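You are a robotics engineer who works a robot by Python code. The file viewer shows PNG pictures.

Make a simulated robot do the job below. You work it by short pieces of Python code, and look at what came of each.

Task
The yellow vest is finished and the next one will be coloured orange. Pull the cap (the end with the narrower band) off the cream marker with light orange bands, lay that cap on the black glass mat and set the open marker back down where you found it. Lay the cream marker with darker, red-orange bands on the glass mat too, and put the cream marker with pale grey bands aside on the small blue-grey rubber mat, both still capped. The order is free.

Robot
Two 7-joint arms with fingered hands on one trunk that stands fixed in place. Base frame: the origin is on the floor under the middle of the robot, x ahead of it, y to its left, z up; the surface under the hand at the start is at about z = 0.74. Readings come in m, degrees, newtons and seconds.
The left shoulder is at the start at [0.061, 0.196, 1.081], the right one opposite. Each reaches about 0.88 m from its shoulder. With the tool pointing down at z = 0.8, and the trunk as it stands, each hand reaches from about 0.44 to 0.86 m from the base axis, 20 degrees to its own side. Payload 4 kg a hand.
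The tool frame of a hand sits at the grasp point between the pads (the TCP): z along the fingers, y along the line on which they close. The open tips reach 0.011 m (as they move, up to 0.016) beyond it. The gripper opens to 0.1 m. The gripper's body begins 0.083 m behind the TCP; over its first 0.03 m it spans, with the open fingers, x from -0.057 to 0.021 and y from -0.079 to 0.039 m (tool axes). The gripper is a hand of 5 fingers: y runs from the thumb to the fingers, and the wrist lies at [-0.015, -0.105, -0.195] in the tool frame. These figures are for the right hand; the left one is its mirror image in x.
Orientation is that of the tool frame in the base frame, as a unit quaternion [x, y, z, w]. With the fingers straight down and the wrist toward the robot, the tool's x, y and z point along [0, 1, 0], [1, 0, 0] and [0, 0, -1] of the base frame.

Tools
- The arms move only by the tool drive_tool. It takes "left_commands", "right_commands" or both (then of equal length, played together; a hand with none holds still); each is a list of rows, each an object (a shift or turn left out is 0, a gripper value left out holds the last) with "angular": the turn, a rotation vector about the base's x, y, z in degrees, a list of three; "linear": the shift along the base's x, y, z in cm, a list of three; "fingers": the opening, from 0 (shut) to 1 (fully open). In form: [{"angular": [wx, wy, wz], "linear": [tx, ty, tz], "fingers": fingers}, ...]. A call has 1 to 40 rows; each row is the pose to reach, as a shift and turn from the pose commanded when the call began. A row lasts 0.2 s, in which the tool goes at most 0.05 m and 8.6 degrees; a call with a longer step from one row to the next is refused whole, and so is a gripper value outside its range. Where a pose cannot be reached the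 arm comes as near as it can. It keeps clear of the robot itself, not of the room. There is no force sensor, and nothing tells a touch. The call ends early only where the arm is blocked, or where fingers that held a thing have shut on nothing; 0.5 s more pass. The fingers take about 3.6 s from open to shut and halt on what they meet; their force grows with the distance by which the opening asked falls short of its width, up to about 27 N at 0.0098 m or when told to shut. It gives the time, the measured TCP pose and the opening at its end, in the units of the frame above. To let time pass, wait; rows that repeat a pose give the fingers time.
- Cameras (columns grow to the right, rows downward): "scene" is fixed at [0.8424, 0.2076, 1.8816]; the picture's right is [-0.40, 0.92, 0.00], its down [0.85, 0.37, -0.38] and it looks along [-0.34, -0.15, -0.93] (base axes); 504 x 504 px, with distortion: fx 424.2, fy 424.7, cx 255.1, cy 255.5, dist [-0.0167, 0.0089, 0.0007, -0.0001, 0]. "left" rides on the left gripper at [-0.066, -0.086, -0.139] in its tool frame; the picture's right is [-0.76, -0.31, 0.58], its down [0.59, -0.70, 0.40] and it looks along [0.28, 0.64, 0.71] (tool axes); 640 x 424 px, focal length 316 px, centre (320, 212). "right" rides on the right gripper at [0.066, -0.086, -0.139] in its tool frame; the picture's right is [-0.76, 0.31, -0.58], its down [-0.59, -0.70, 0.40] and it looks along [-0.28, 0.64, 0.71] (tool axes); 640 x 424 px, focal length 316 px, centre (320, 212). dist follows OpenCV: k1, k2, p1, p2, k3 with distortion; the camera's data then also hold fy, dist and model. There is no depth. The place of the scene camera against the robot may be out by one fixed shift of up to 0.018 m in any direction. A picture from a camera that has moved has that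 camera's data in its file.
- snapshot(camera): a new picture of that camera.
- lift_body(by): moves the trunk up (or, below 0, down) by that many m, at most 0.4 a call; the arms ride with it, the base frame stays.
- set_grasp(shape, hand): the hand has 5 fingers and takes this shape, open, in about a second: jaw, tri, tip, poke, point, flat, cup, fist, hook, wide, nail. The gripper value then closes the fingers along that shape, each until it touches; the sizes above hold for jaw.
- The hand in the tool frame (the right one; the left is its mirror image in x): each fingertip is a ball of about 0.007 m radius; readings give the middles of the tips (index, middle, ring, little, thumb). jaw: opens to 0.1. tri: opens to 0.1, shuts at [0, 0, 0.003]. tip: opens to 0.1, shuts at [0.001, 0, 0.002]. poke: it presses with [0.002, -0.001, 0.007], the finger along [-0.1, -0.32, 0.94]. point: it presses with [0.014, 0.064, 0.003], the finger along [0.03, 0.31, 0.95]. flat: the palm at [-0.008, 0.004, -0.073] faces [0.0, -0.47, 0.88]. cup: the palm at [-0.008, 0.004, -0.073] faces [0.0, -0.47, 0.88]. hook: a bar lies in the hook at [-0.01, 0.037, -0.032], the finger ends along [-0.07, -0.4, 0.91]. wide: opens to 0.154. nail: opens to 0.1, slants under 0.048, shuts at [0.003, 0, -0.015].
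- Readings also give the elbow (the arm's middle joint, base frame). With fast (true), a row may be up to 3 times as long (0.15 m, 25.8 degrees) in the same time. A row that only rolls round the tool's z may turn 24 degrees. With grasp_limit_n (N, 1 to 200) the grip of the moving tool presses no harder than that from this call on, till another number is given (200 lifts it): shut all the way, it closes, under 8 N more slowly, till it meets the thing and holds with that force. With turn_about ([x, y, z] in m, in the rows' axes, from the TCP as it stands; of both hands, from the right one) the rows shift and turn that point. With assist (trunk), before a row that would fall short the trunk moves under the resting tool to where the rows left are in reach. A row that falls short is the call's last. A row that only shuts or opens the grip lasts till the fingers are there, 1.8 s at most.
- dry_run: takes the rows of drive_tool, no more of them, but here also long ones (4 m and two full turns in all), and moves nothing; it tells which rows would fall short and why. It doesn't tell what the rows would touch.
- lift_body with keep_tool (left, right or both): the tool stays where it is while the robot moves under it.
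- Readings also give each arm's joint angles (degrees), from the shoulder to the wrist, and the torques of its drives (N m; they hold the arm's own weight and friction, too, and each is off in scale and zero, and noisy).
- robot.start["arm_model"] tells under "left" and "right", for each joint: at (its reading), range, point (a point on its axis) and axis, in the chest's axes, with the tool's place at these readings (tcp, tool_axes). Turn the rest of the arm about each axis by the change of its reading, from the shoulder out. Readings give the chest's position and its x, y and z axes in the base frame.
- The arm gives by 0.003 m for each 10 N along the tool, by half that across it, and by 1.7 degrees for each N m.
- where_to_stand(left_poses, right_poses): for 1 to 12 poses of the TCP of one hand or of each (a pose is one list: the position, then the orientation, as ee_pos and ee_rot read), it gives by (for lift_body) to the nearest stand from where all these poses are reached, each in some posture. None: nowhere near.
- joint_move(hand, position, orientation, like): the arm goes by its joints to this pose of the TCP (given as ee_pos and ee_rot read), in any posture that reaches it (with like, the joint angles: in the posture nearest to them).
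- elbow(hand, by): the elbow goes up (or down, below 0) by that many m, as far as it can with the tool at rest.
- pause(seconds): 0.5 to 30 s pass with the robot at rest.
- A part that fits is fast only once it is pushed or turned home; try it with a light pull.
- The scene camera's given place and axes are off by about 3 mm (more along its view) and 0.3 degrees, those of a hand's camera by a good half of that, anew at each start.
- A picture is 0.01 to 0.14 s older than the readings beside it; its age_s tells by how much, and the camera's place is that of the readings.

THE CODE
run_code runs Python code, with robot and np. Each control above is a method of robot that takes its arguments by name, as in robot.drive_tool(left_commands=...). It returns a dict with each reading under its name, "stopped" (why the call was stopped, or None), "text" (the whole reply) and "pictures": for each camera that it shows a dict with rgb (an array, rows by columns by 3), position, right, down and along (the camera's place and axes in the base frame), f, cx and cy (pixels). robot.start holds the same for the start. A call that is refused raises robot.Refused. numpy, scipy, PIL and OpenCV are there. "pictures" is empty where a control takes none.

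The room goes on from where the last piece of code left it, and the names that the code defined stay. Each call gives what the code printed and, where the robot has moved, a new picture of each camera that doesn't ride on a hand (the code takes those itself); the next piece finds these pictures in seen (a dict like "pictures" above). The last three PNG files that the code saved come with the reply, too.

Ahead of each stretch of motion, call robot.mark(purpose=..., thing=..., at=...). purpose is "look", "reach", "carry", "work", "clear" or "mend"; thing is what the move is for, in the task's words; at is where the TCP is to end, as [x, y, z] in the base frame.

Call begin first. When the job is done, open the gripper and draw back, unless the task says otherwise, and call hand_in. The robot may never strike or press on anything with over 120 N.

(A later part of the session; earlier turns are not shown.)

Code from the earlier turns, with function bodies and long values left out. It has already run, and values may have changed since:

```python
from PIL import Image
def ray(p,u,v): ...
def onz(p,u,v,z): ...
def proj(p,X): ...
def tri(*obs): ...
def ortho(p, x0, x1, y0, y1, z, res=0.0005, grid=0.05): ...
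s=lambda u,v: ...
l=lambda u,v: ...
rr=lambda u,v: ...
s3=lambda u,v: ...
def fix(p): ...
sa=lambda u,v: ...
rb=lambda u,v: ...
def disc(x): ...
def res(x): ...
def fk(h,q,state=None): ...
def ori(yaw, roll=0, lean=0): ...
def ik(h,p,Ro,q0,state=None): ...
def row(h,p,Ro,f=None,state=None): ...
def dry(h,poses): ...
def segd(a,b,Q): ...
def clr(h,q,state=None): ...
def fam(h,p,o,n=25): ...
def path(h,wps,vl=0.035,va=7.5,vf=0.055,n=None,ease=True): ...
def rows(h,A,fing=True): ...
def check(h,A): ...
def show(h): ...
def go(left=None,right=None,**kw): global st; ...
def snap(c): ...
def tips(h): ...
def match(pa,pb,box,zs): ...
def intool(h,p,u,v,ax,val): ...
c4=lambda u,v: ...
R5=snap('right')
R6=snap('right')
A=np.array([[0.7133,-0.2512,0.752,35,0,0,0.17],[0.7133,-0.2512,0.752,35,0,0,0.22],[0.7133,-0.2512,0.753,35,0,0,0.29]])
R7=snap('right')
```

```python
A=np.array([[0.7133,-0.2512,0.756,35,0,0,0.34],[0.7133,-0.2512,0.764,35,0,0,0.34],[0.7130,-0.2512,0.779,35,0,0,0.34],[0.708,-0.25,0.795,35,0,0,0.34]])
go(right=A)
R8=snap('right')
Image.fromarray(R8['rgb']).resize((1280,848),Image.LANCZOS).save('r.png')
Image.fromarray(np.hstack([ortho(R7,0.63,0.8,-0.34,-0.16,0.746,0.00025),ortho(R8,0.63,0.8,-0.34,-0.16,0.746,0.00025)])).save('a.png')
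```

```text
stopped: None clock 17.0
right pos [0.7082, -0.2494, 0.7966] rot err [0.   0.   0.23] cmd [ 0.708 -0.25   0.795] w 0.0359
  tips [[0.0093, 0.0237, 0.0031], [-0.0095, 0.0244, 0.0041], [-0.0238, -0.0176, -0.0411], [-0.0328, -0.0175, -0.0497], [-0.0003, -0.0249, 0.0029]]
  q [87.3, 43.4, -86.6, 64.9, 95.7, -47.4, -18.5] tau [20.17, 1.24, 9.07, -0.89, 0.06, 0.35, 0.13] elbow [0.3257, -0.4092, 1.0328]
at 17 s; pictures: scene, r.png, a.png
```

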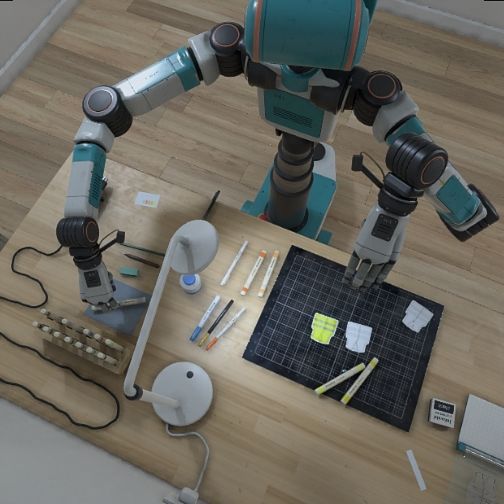

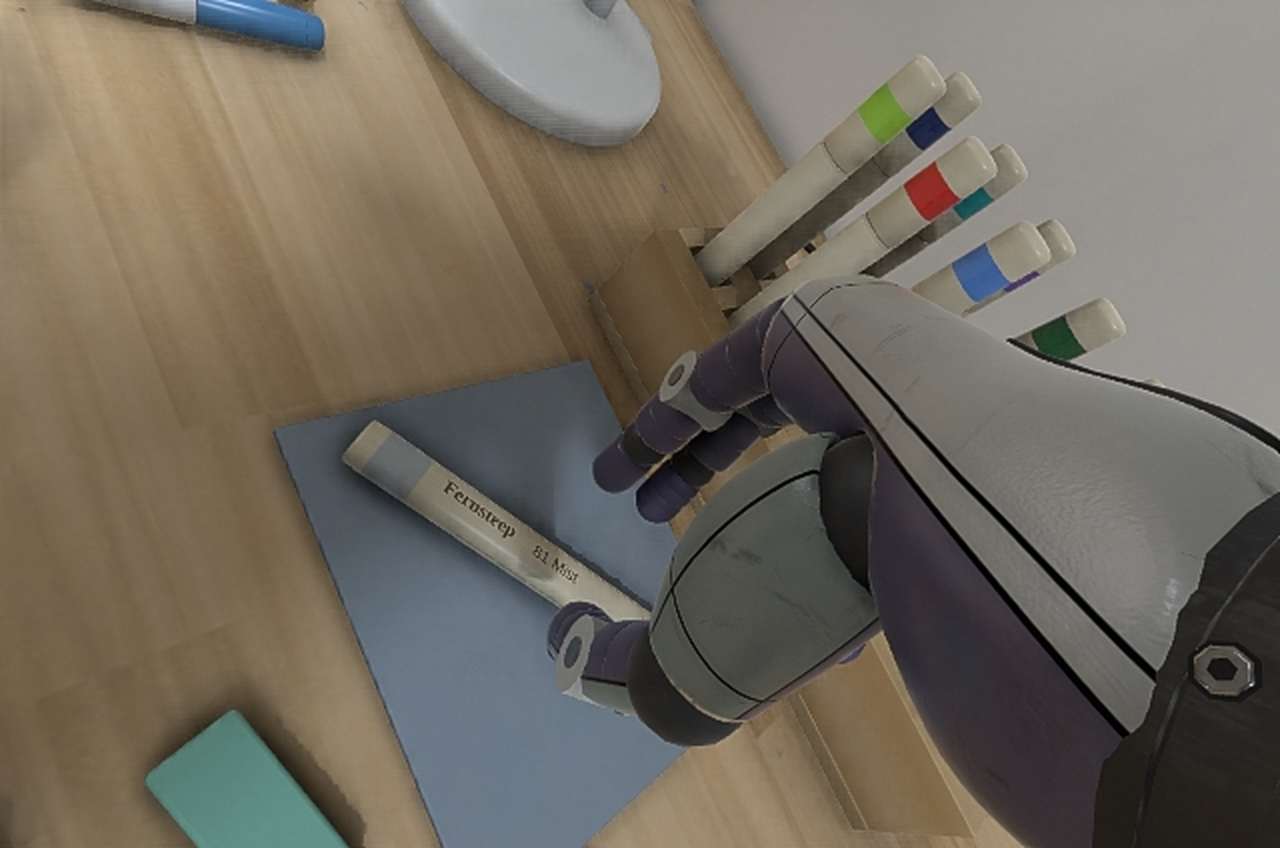

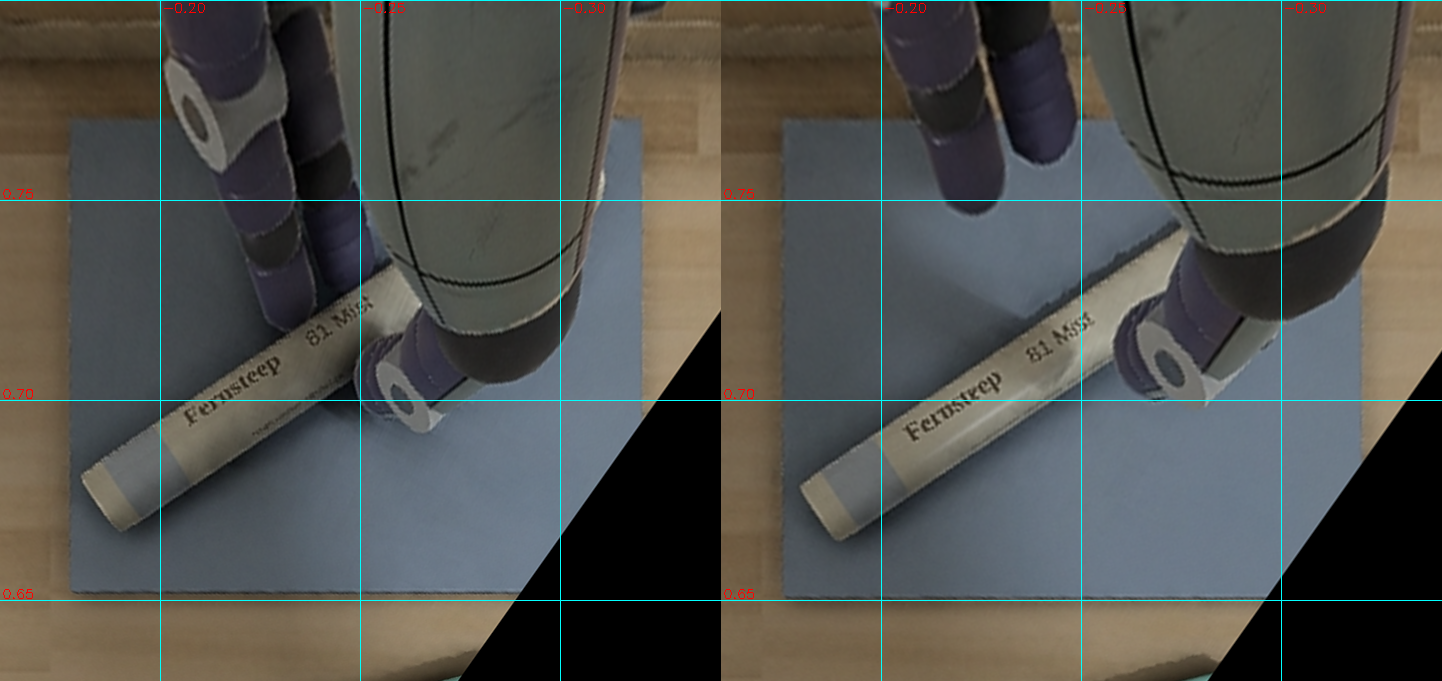

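```python
A=path('right',[[0.66,-0.20,0.835,46,0,0,0.33],[0.565,-0.075,0.845,66,0,0,0.30],[0.49,0.04,0.805,84,0,0,0.27],[0.479,0.057,0.78,87.6,0,0,0.26]],vl=0.04)
check('right',A)
robot.mark(purpose='reach',thing='cream marker with darker, red-orange bands',at=[0.479,0.057,0.751])
go(right=A)
R9=snap('right')
Image.fromarray(R9['rgb']).resize((1280,848),Image.LANCZOS).save('r.png')
Image.fromarray(ortho(R9,0.36,0.60,0.0,0.22,0.741,0.0002)).save('a.png')
```

```text
13 rows; lamp distance of centre lines {'up': 0.369, 'fore': 0.129, 'hand': 0.129, 'cam': 0.186} q [ 86.  29. -92. 101.  90. -49. -20.]
every row is in reach
right fingertips at the last pose, as now bent (base frame): [[0.471, 0.082, 0.778], [0.489, 0.081, 0.777], [0.502, 0.039, 0.822], [0.511, 0.039, 0.831], [0.478, 0.032, 0.778]]
stopped: None clock 20.0
right pos [0.478, 0.0572, 0.7803] rot err [ 0.    0.11 -0.24] cmd [0.479 0.057 0.78 ] w 0.0262
  tips [[0.0071, 0.0206, 0.004], [-0.0088, 0.02, 0.0033], [-0.0238, -0.0176, -0.0411], [-0.033, -0.0161, -0.0485], [0.0006, -0.0219, 0.0029]]
  q [85.9, 29.7, -92.1, 101.7, 89.7, -48.8, -19.5] tau [17.59, -0.19, 9.61, -0.23, 0.02, 0.54, 0.07] elbow [0.3689, -0.3415, 1.0174]
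at 20 s; pictures: scene, r.png, a.png
```

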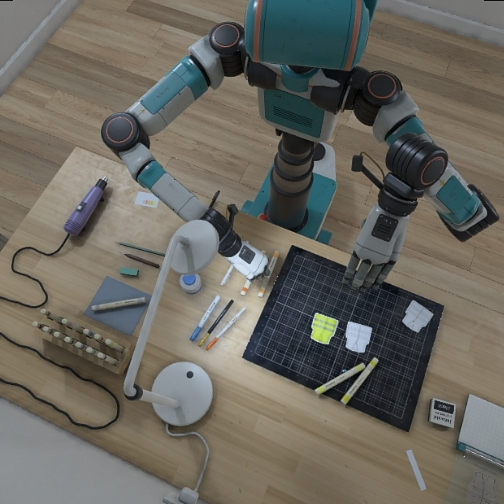

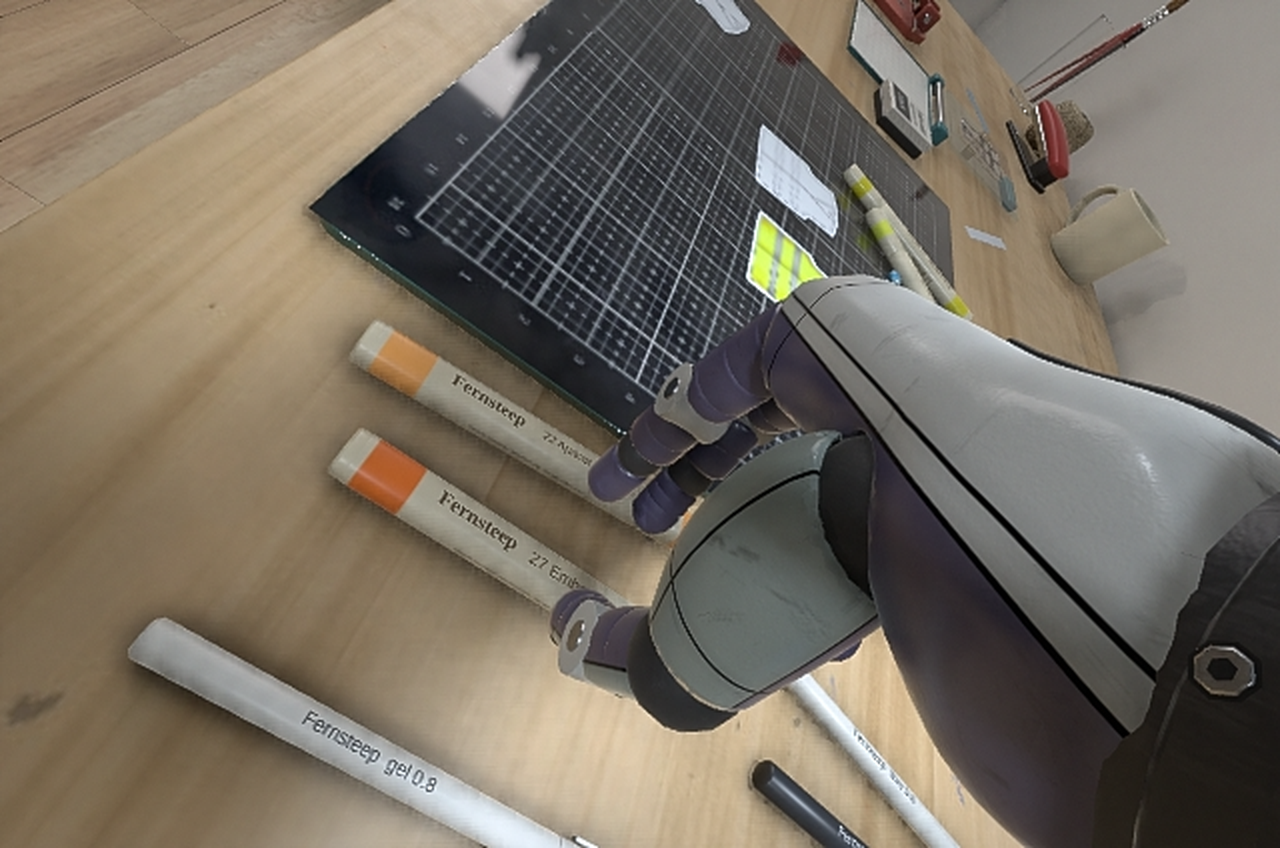

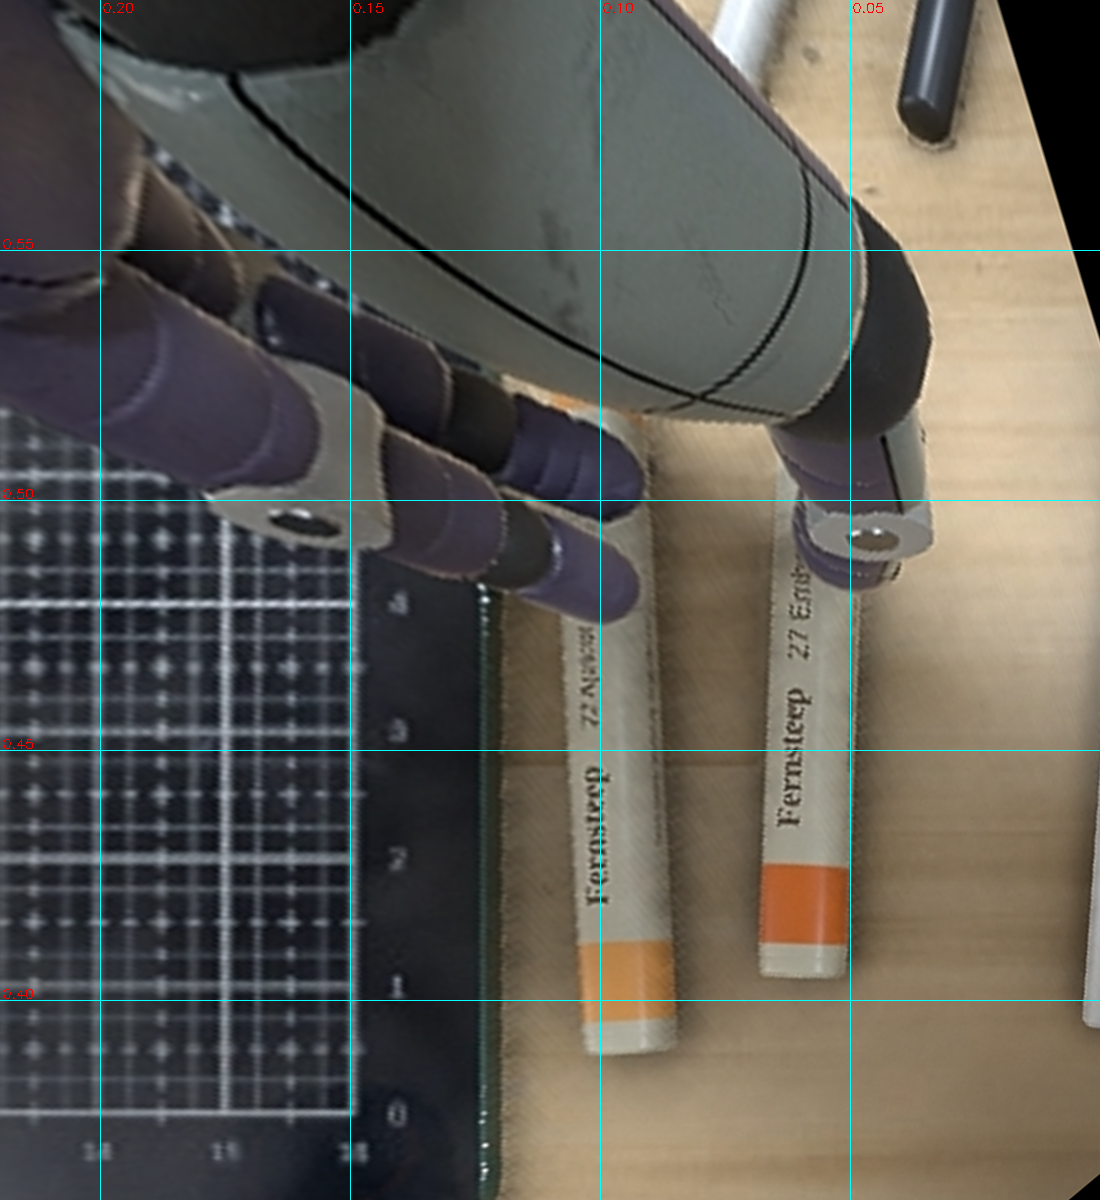

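```python
A=np.array([[0.479,0.0566,0.773,87.6,0,0,0.26],[0.479,0.0563,0.762,87.6,0,0,0.26],[0.479,0.056,0.755,87.6,0,0,0.26],[0.479,0.056,0.7515,87.6,0,0,0.26]])
go(right=A)
R10=snap('right')
Image.fromarray(R10['rgb']).crop((150,130,450,380)).resize((1200,1000),Image.LANCZOS).save('r.png')
```

```text
stopped: None clock 21.0
right pos [0.4789, 0.0565, 0.7536] rot err [ 0.11 -0.12 -0.35] cmd [0.479  0.056  0.7515] w 0.0262
  tips [[0.0071, 0.0206, 0.004], [-0.0088, 0.02, 0.0033], [-0.0238, -0.0176, -0.0411], [-0.033, -0.0161, -0.0485], [0.0006, -0.0219, 0.0029]]
  q [83.0, 29.4, -93.0, 100.0, 87.9, -46.9, -21.0] tau [17.2, -0.65, 8.78, 0.24, 0.01, 0.34, 0.07] elbow [0.3619, -0.3389, 0.9964]
at 21 s; pictures: scene, r.png
```

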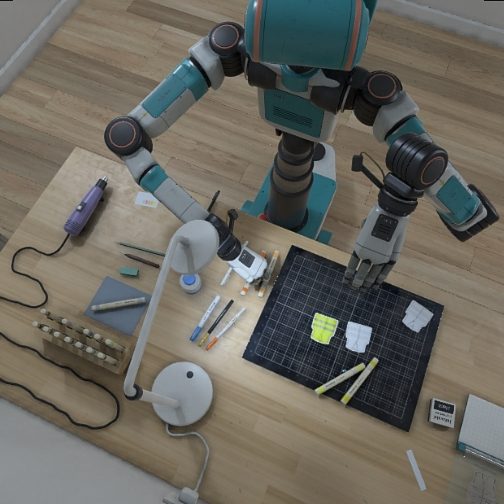

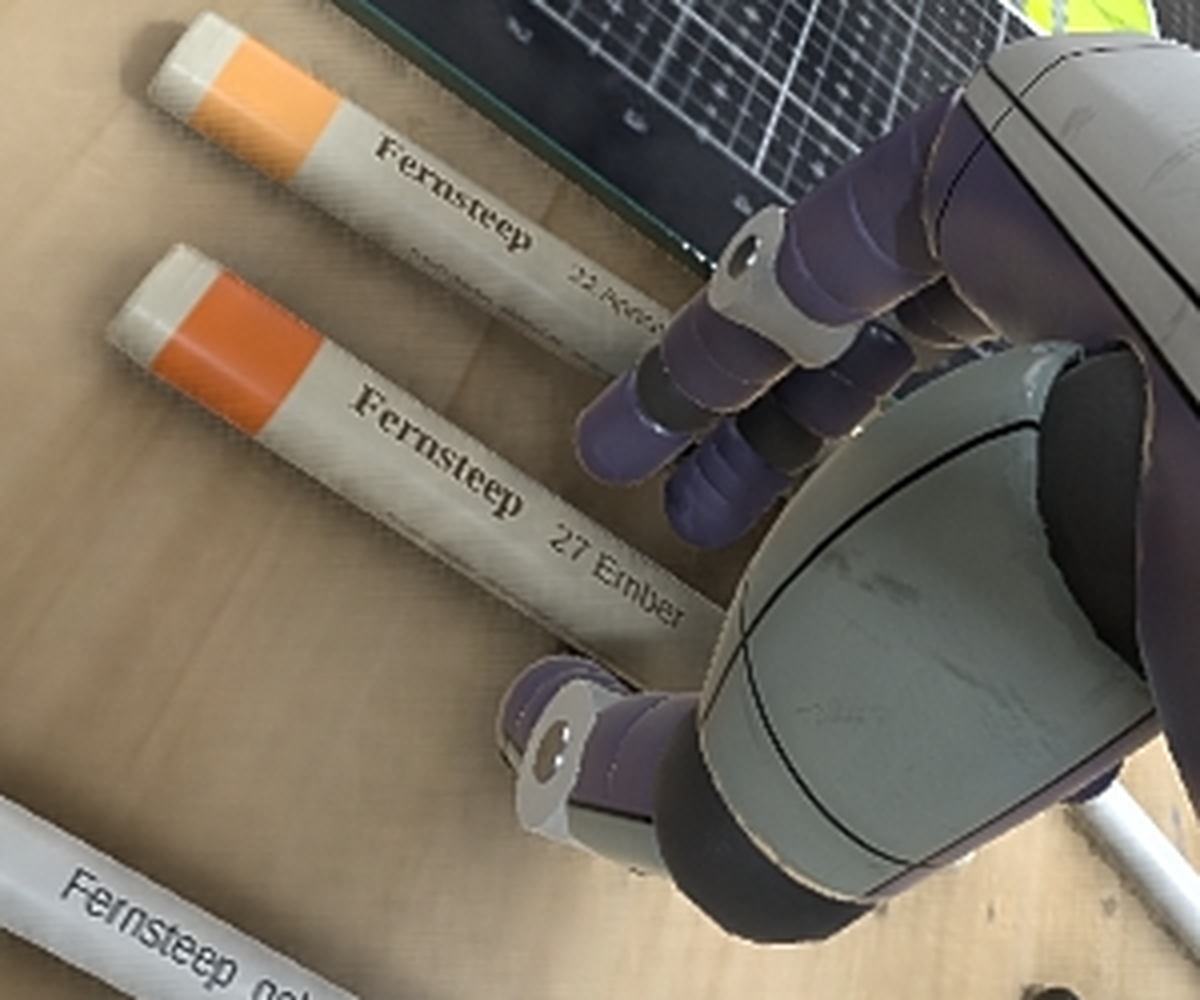

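```python
A=np.array([[0.479,0.056,0.7515,87.6,0,0,0.0]])
go(right=A,grasp_limit_n=10)
R11=snap('right')
Image.fromarray(R11['rgb']).crop((150,130,450,380)).resize((1200,1000),Image.LANCZOS).save('r.png')
```

```text
stopped: None clock 22.5
right pos [0.4791, 0.0565, 0.7533] rot err [ 0.    0.   -0.35] cmd [0.479  0.056  0.7515] w 0.0136
  tips [[0.0079, 0.0121, 0.0038], [-0.0086, 0.0127, 0.0031], [-0.0225, -0.0177, -0.0461], [-0.0312, -0.018, -0.0548], [0.0011, -0.013, 0.0014]]
  q [83.0, 29.4, -93.0, 100.0, 87.9, -46.9, -21.1] tau [17.43, -0.52, 9.55, 0.02, 0.15, 0.45, -0.02] elbow [0.3619, -0.3389, 0.9964]
at 22 s; pictures: scene, r.png
```

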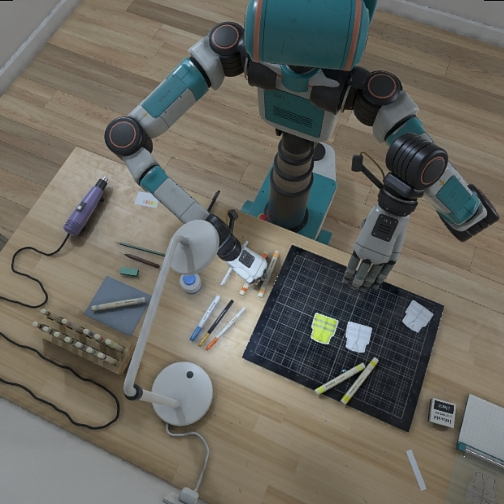

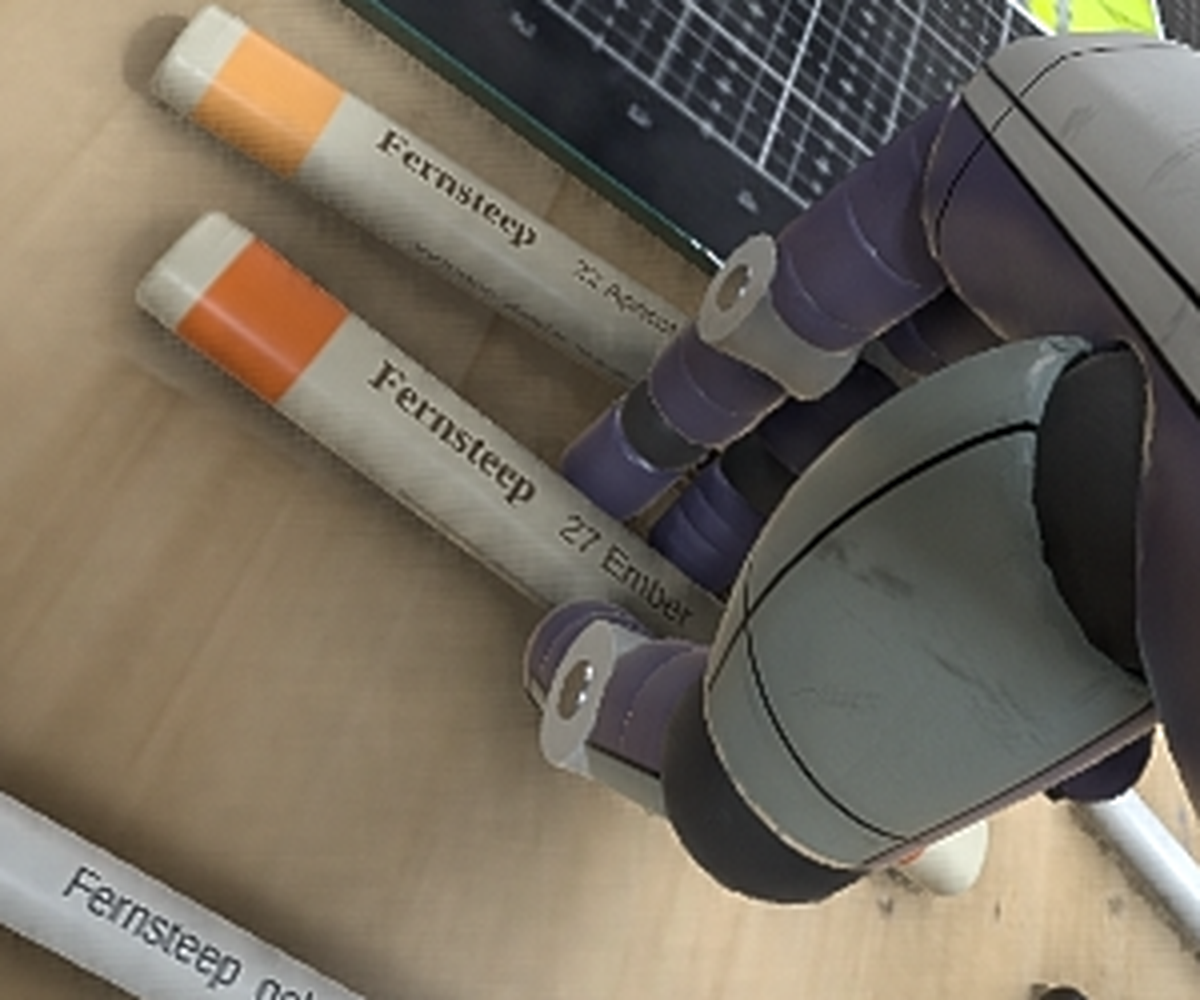

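```python
robot.mark(purpose='carry',thing='cream marker with darker, red-orange bands',at=[0.465,0.205,0.757])
A=np.array([[0.479,0.056+dy,z,87.6,0,0,0.0] for z,dy in((0.757,0),(0.766,0),(0.776,0.002),(0.784,0.008))])
go(right=A)
R12=snap('right');L2=snap('left');S3=snap('scene')
Image.fromarray(R12['rgb']).crop((150,130,450,380)).resize((1200,1000),Image.LANCZOS).save('r.png')
Image.fromarray(ortho(S3,0.36,0.60,0.0,0.22,0.778,0.0003)).save('a.png')
```

```text
stopped: None clock 23.7
right pos [0.479, 0.0652, 0.7855] rot err [ 0.    0.   -0.35] cmd [0.479 0.064 0.784] w 0.0105
  tips [[0.0077, 0.0121, 0.0037], [-0.0091, 0.0114, 0.0036], [-0.0236, -0.02, -0.0554], [-0.0323, -0.0174, -0.0634], [0.0007, -0.0133, 0.003]]
  q [85.6, 28.8, -91.1, 101.4, 89.1, -49.6, -18.6] tau [18.07, -0.87, 9.93, 0.12, 0.0, 0.39, 0.06] elbow [0.3692, -0.3343, 1.014]
at 24 s; pictures: scene, r.png, a.png
```

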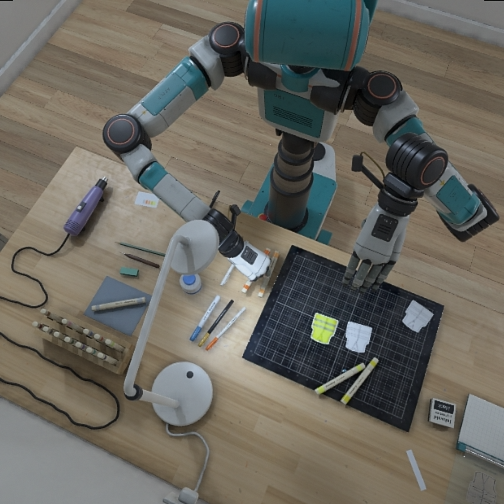

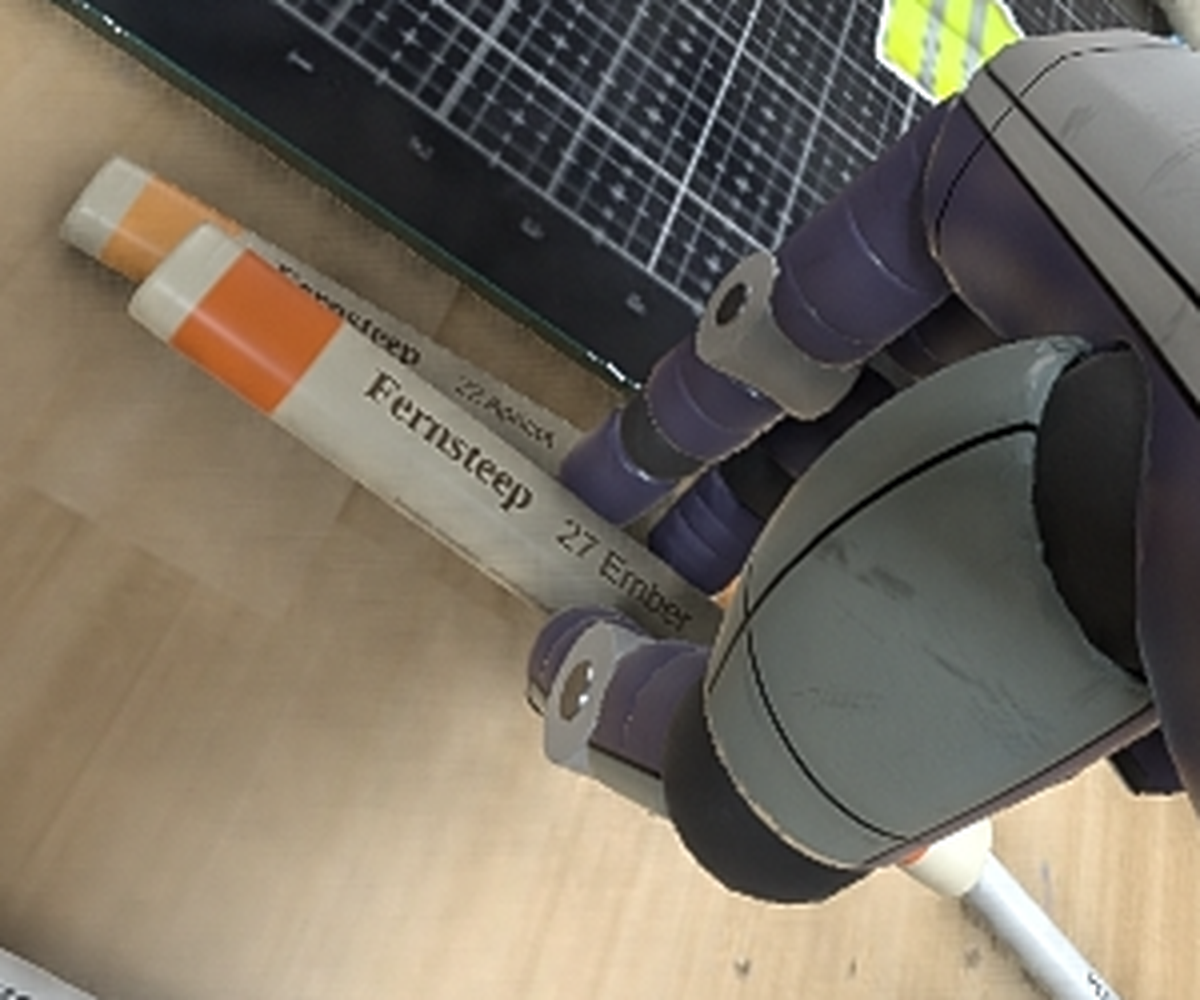

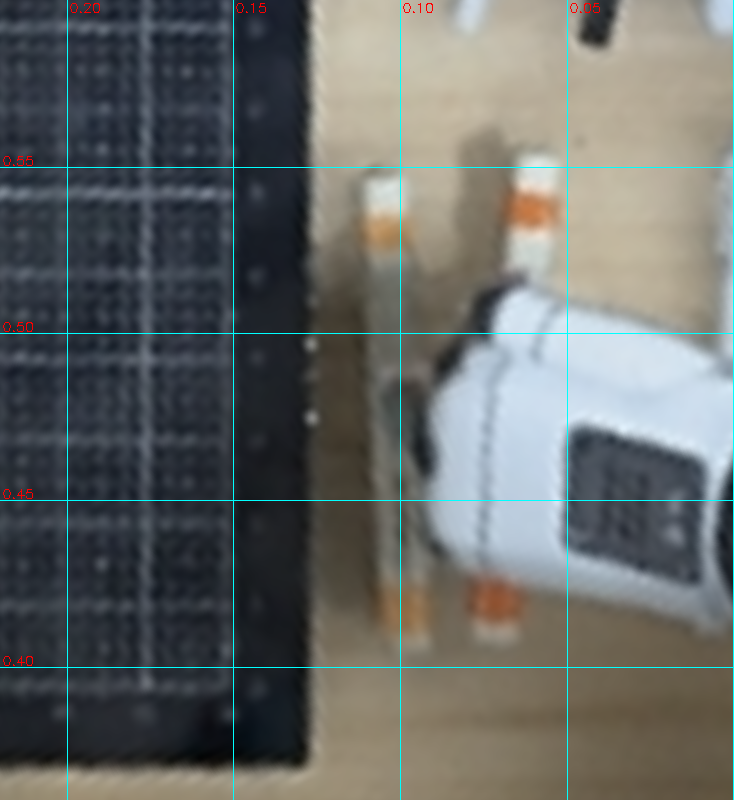

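```python
A=path('right',[[0.472,0.13,0.795,86,0,0,0],[0.465,0.195,0.778,85,0,0,0],[0.465,0.200,0.762,85,0,0,0]],vl=0.03)
A=np.vstack([A,[0.465,0.200,0.7585,85,0,0,0],[0.465,0.200,0.756,85,0,0,0]])
go(right=A)
R13=snap('right');L3=snap('left')
Image.fromarray(R13['rgb']).crop((150,130,450,380)).resize((1200,1000),Image.LANCZOS).save('r.png')
Image.fromarray(L3['rgb']).resize((1280,848),Image.LANCZOS).save('l.png')
```

```text
stopped: None clock 26.0
right pos [0.4648, 0.2012, 0.7585] rot err [ 0.1  -0.23 -0.27] cmd [0.465 0.2   0.756] w 0.0104
  tips [[0.0077, 0.0121, 0.0037], [-0.0091, 0.0114, 0.0036], [-0.0236, -0.02, -0.0554], [-0.0323, -0.0174, -0.0634], [0.0007, -0.0133, 0.003]]
  q [84.4, 7.6, -94.7, 88.0, 79.2, -46.2, -4.3] tau [16.99, -1.82, 9.07, -1.0, -0.13, 0.39, -0.03] elbow [0.3956, -0.212, 1.0]
at 26 s; pictures: scene, r.png, l.png
```

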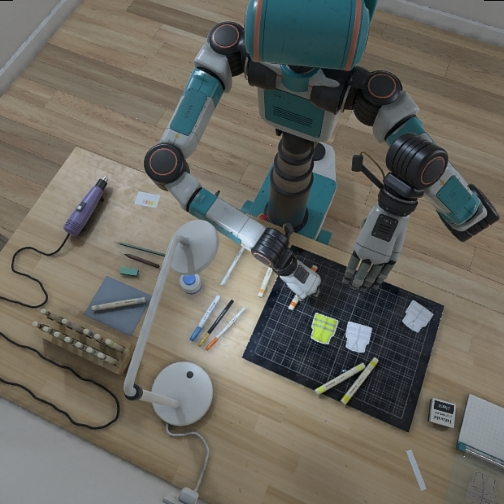

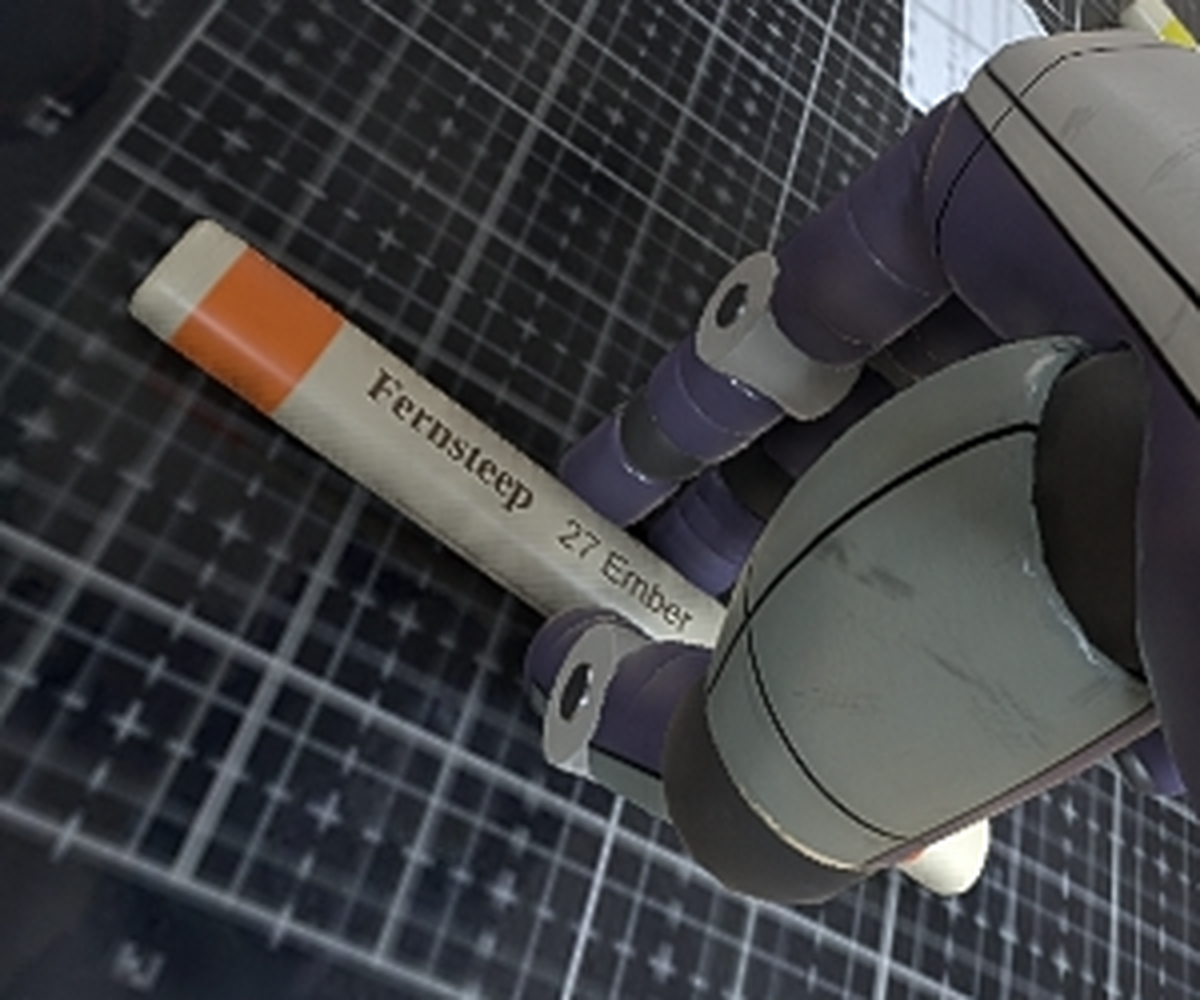

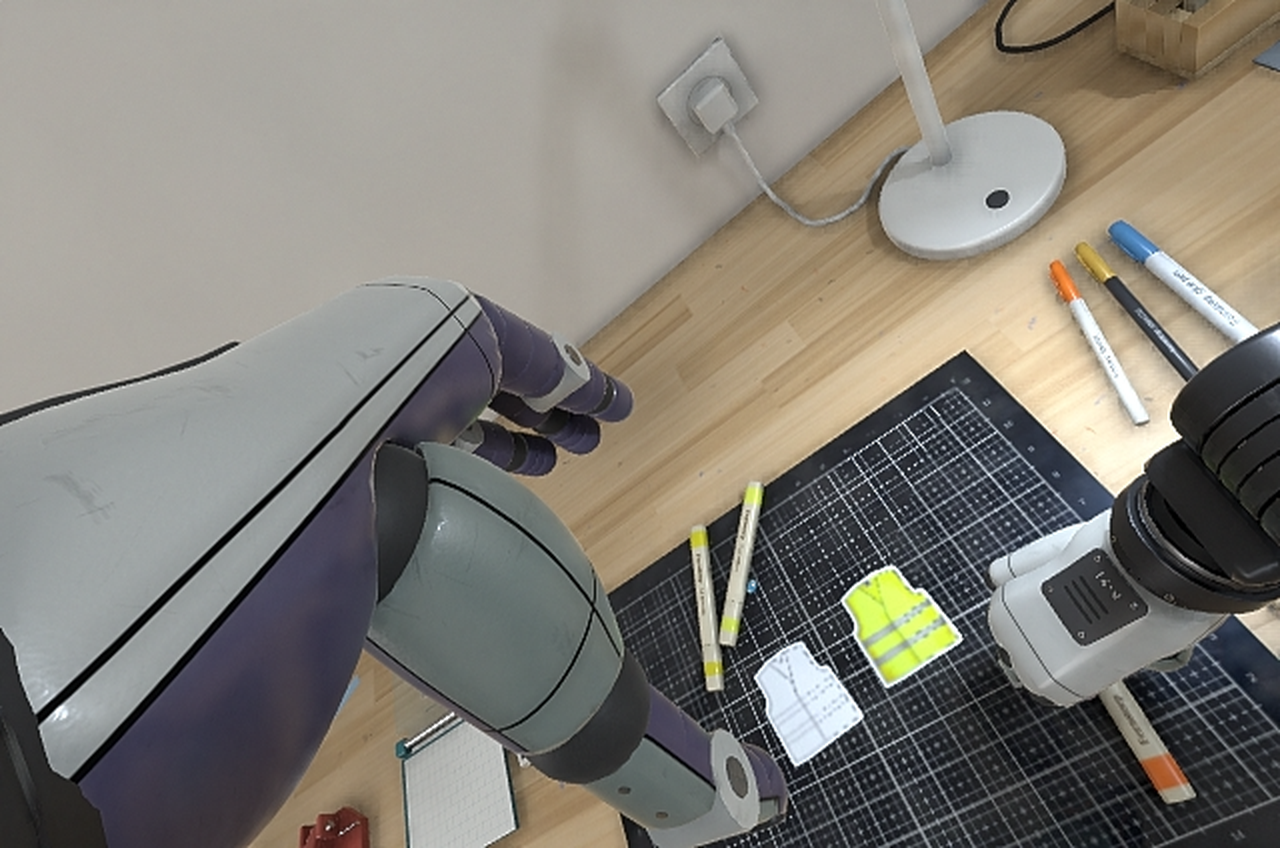

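```python
robot.mark(purpose='clear',thing='cream marker with darker, red-orange bands',at=[0.463,0.195,0.79])
A=np.array([[0.465,0.2,0.7545,85,0,0,0.10],[0.465,0.2,0.7545,85,0,0,0.17],[0.465,0.2,0.7545,85,0,0,0.28],[0.465,0.2,0.758,85,0,0,0.28],[0.465,0.2,0.766,85,0,0,0.28],[0.465,0.2,0.779,85,0,0,0.28],[0.463,0.195,0.79,85,0,0,0.28]])
go(right=A)
R14=snap('right')
Image.fromarray(R14['rgb']).resize((1280,848),Image.LANCZOS).save('r.png')
Image.fromarray(ortho(R14,0.36,0.60,0.04,0.26,0.742,0.0002)).save('a.png')
print(R14['position'])
```

```text
stopped: None clock 28.6
right pos [0.463, 0.1955, 0.792] rot err [-0.01 -0.23 -0.27] cmd [0.463 0.195 0.79 ] w 0.0276
  tips [[0.0079, 0.0206, 0.0043], [-0.009, 0.0207, 0.0027], [-0.023, -0.0161, -0.0411], [-0.0331, -0.0151, -0.0493], [-0.0007, -0.0213, 0.0029]]
  q [87.0, 9.1, -92.5, 91.4, 80.4, -49.0, -2.5] tau [17.89, -1.69, 10.34, -0.52, 0.03, 0.37, -0.05] elbow [0.3986, -0.221, 1.0139]
[0.3896 0.1155 0.9283]
at 29 s; pictures: scene, r.png, a.png
```

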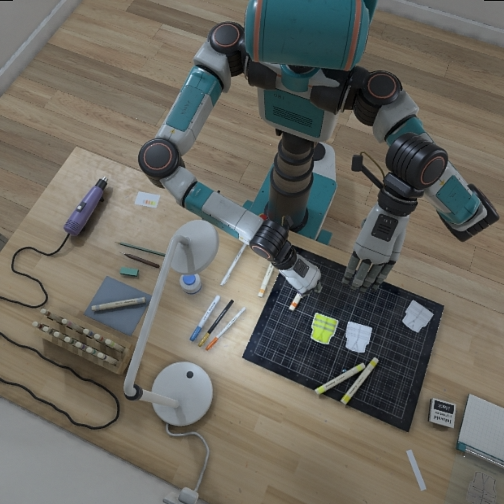

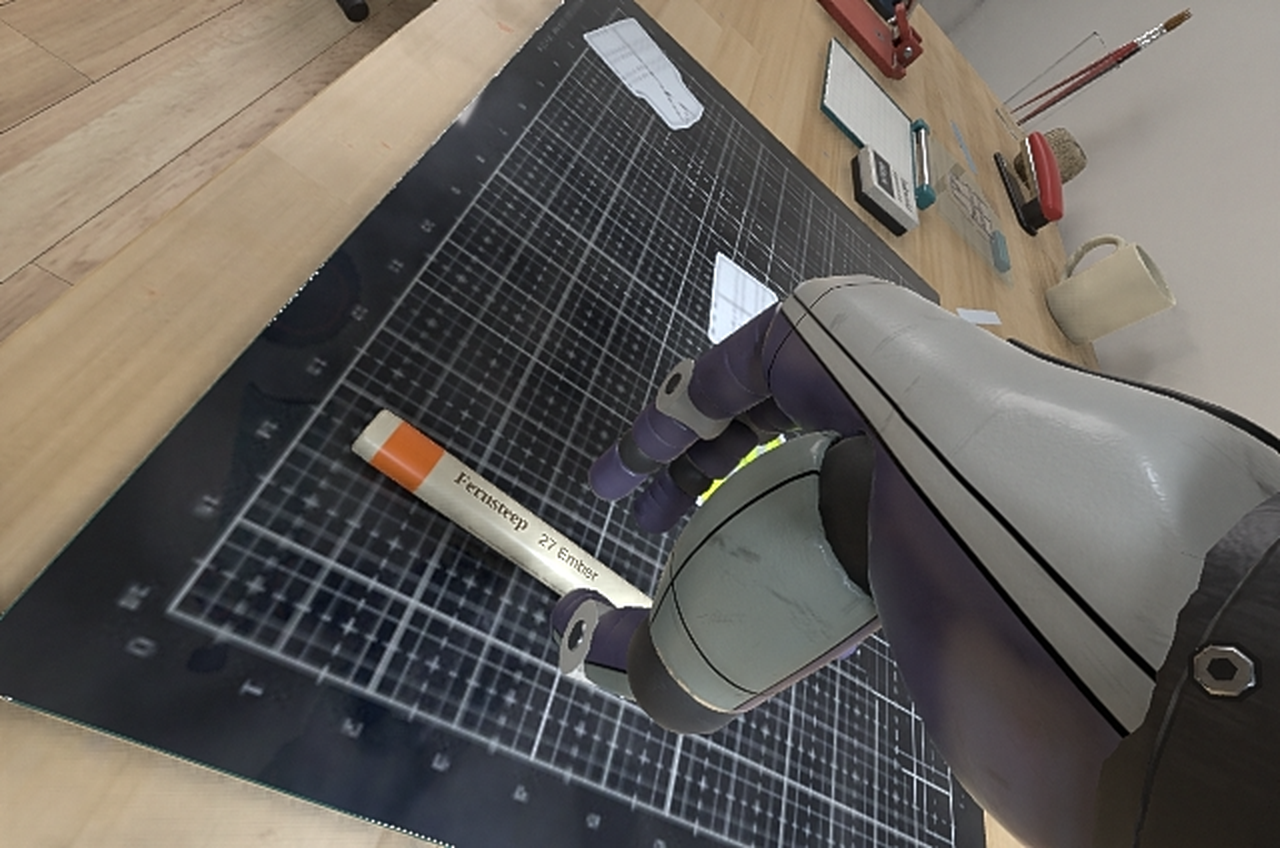

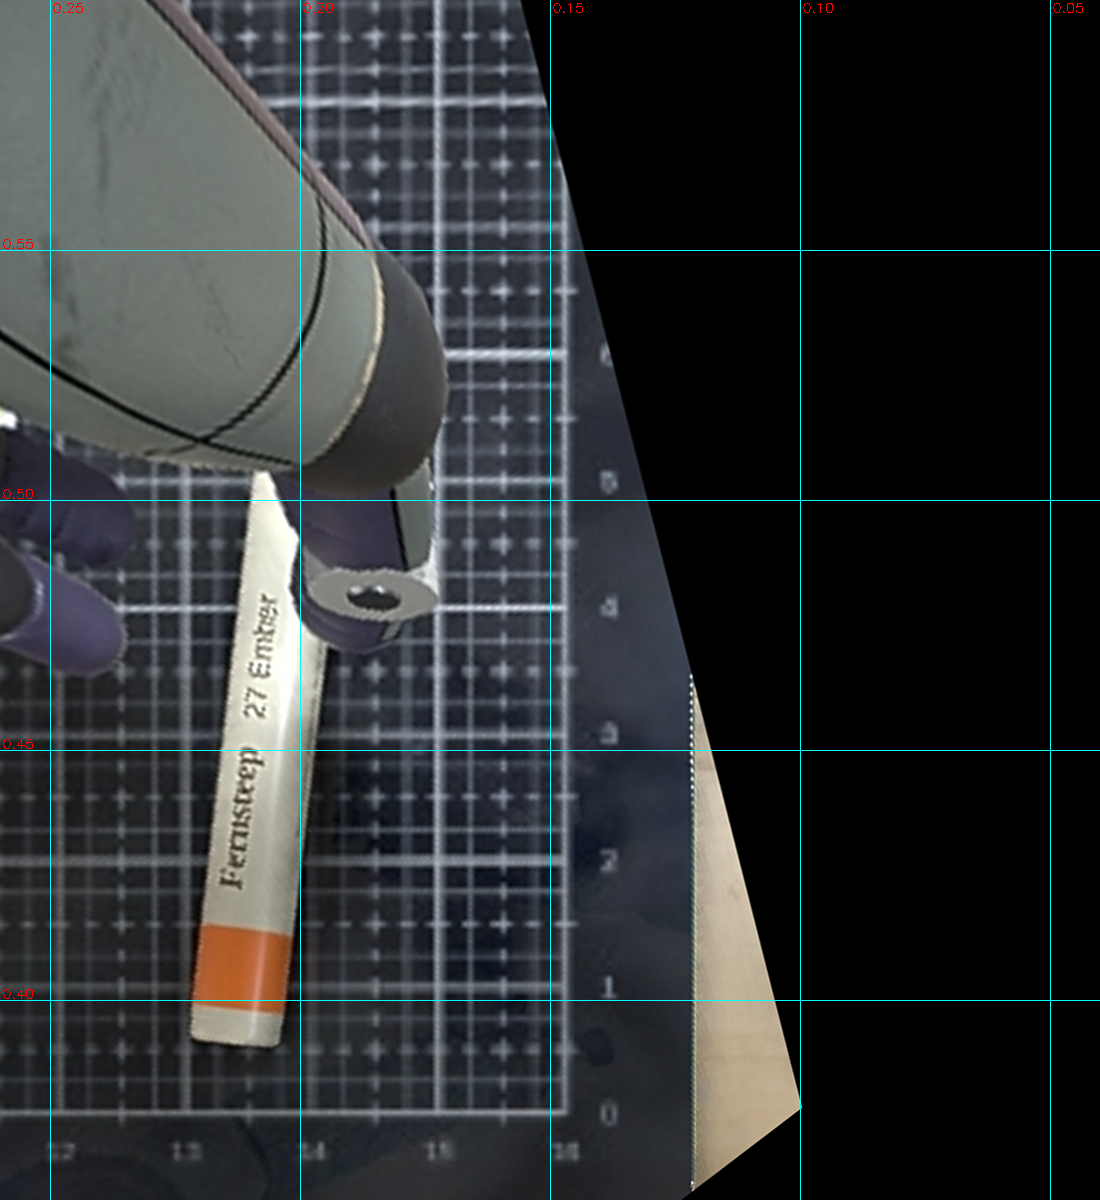

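```python
robot.mark(purpose='reach',thing='cream marker with light orange bands',at=[0.423,0.0957,0.752])
A=path('right',[[0.44,0.135,0.795,89.5,0,0,0.25],[0.423,0.0957,0.775,93.5,0,0,0.23]],vl=0.035)
go(right=A)
R15=snap('right')
Image.fromarray(R15['rgb']).resize((1280,848),Image.LANCZOS).save('r.png')
Image.fromarray(ortho(R15,0.36,0.56,0.02,0.20,0.742,0.0002)).save('a.png')
print(R15['position'])
```

```text
stopped: None clock 30.2
right pos [0.4233, 0.0971, 0.7755] rot err [0.23 0.12 0.05] cmd [0.423  0.0957 0.775 ] w 0.0236
  tips [[0.0096, 0.018, 0.0042], [-0.009, 0.0181, 0.0041], [-0.0235, -0.017, -0.0408], [-0.0338, -0.0158, -0.0483], [-0.0002, -0.02, 0.0021]]
  q [85.9, 25.6, -94.5, 107.4, 85.2, -47.6, -14.3] tau [17.44, -1.25, 9.49, -0.1, 0.12, 0.44, -0.01] elbow [0.3763, -0.3184, 1.0113]
[0.3632 0.0057 0.9149]
at 30 s; pictures: scene, r.png, a.png
```

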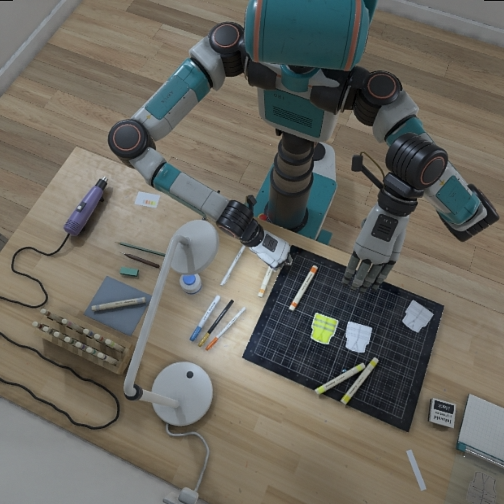

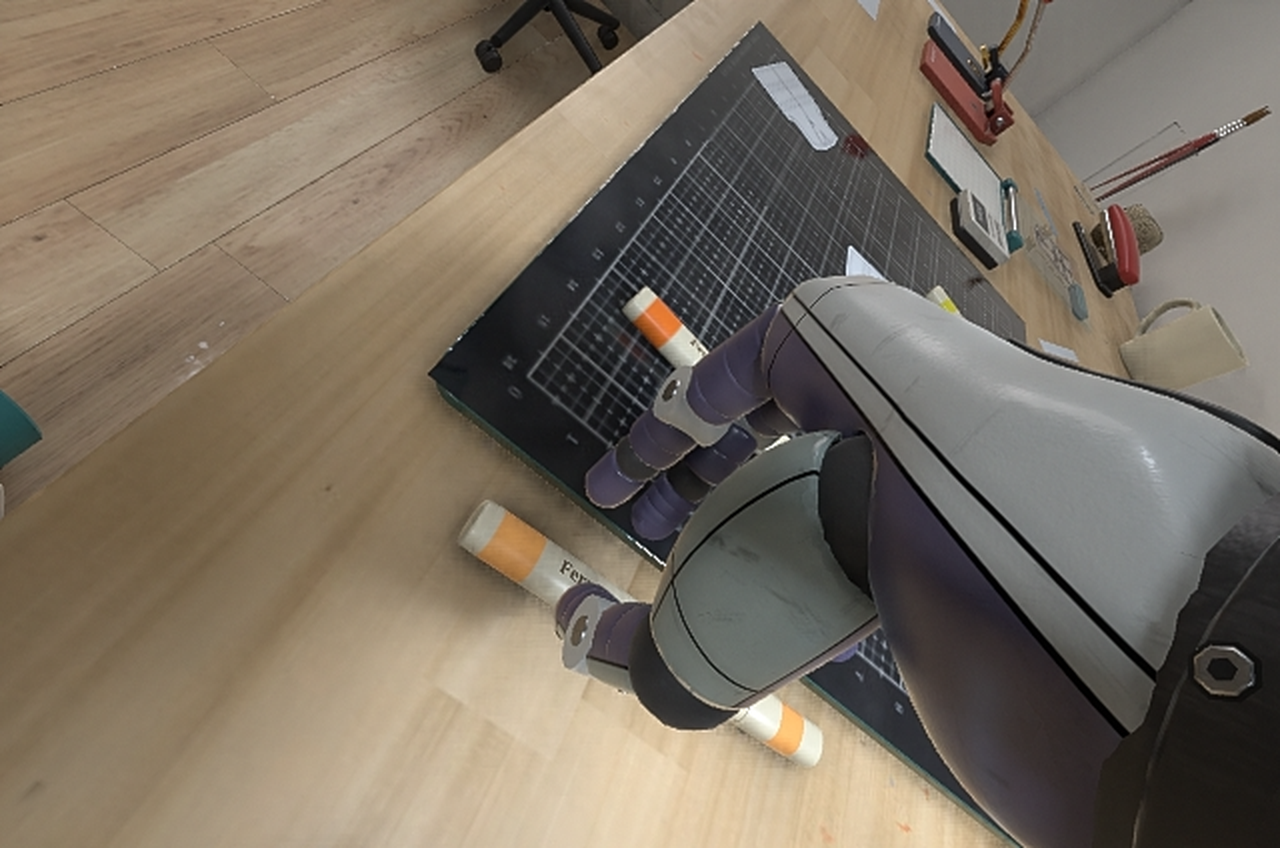

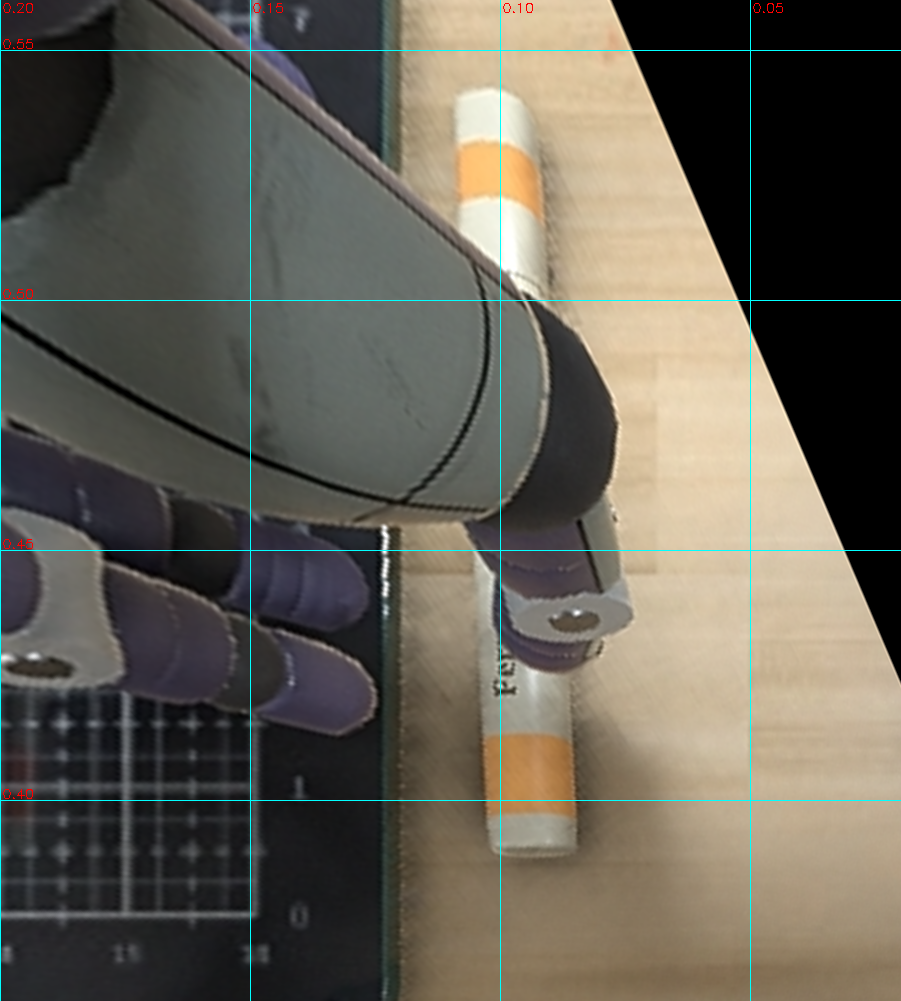

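```python
A=np.array([[0.423,0.0952,0.768,93.5,0,0,0.23],[0.423,0.0947,0.759,93.5,0,0,0.23],[0.423,0.0946,0.754,93.5,0,0,0.23],[0.423,0.0946,0.751,93.5,0,0,0.23],[0.423,0.0946,0.751,93.5,0,0,0.0]])
go(right=A,grasp_limit_n=25)
R16=snap('right')
Image.fromarray(R16['rgb']).crop((170,170,470,420)).resize((1200,1000),Image.LANCZOS).save('r.png')
```

```text
stopped: None clock 32.6
right pos [0.422, 0.0966, 0.7538] rot err [ 0.23  0.01 -0.06] cmd [0.423  0.0946 0.751 ] w 0.0107
  tips [[0.0065, 0.0119, 0.0023], [-0.005, 0.0107, 0.0026], [-0.0223, -0.018, -0.0473], [-0.0319, -0.0168, -0.0559], [0.0008, -0.0107, 0.002]]
  q [83.6, 25.3, -95.5, 106.1, 83.4, -46.2, -15.3] tau [16.98, 0.25, 8.28, -0.43, -0.12, 0.12, 0.01] elbow [0.3756, -0.315, 0.9956]
at 33 s; pictures: scene, r.png
```

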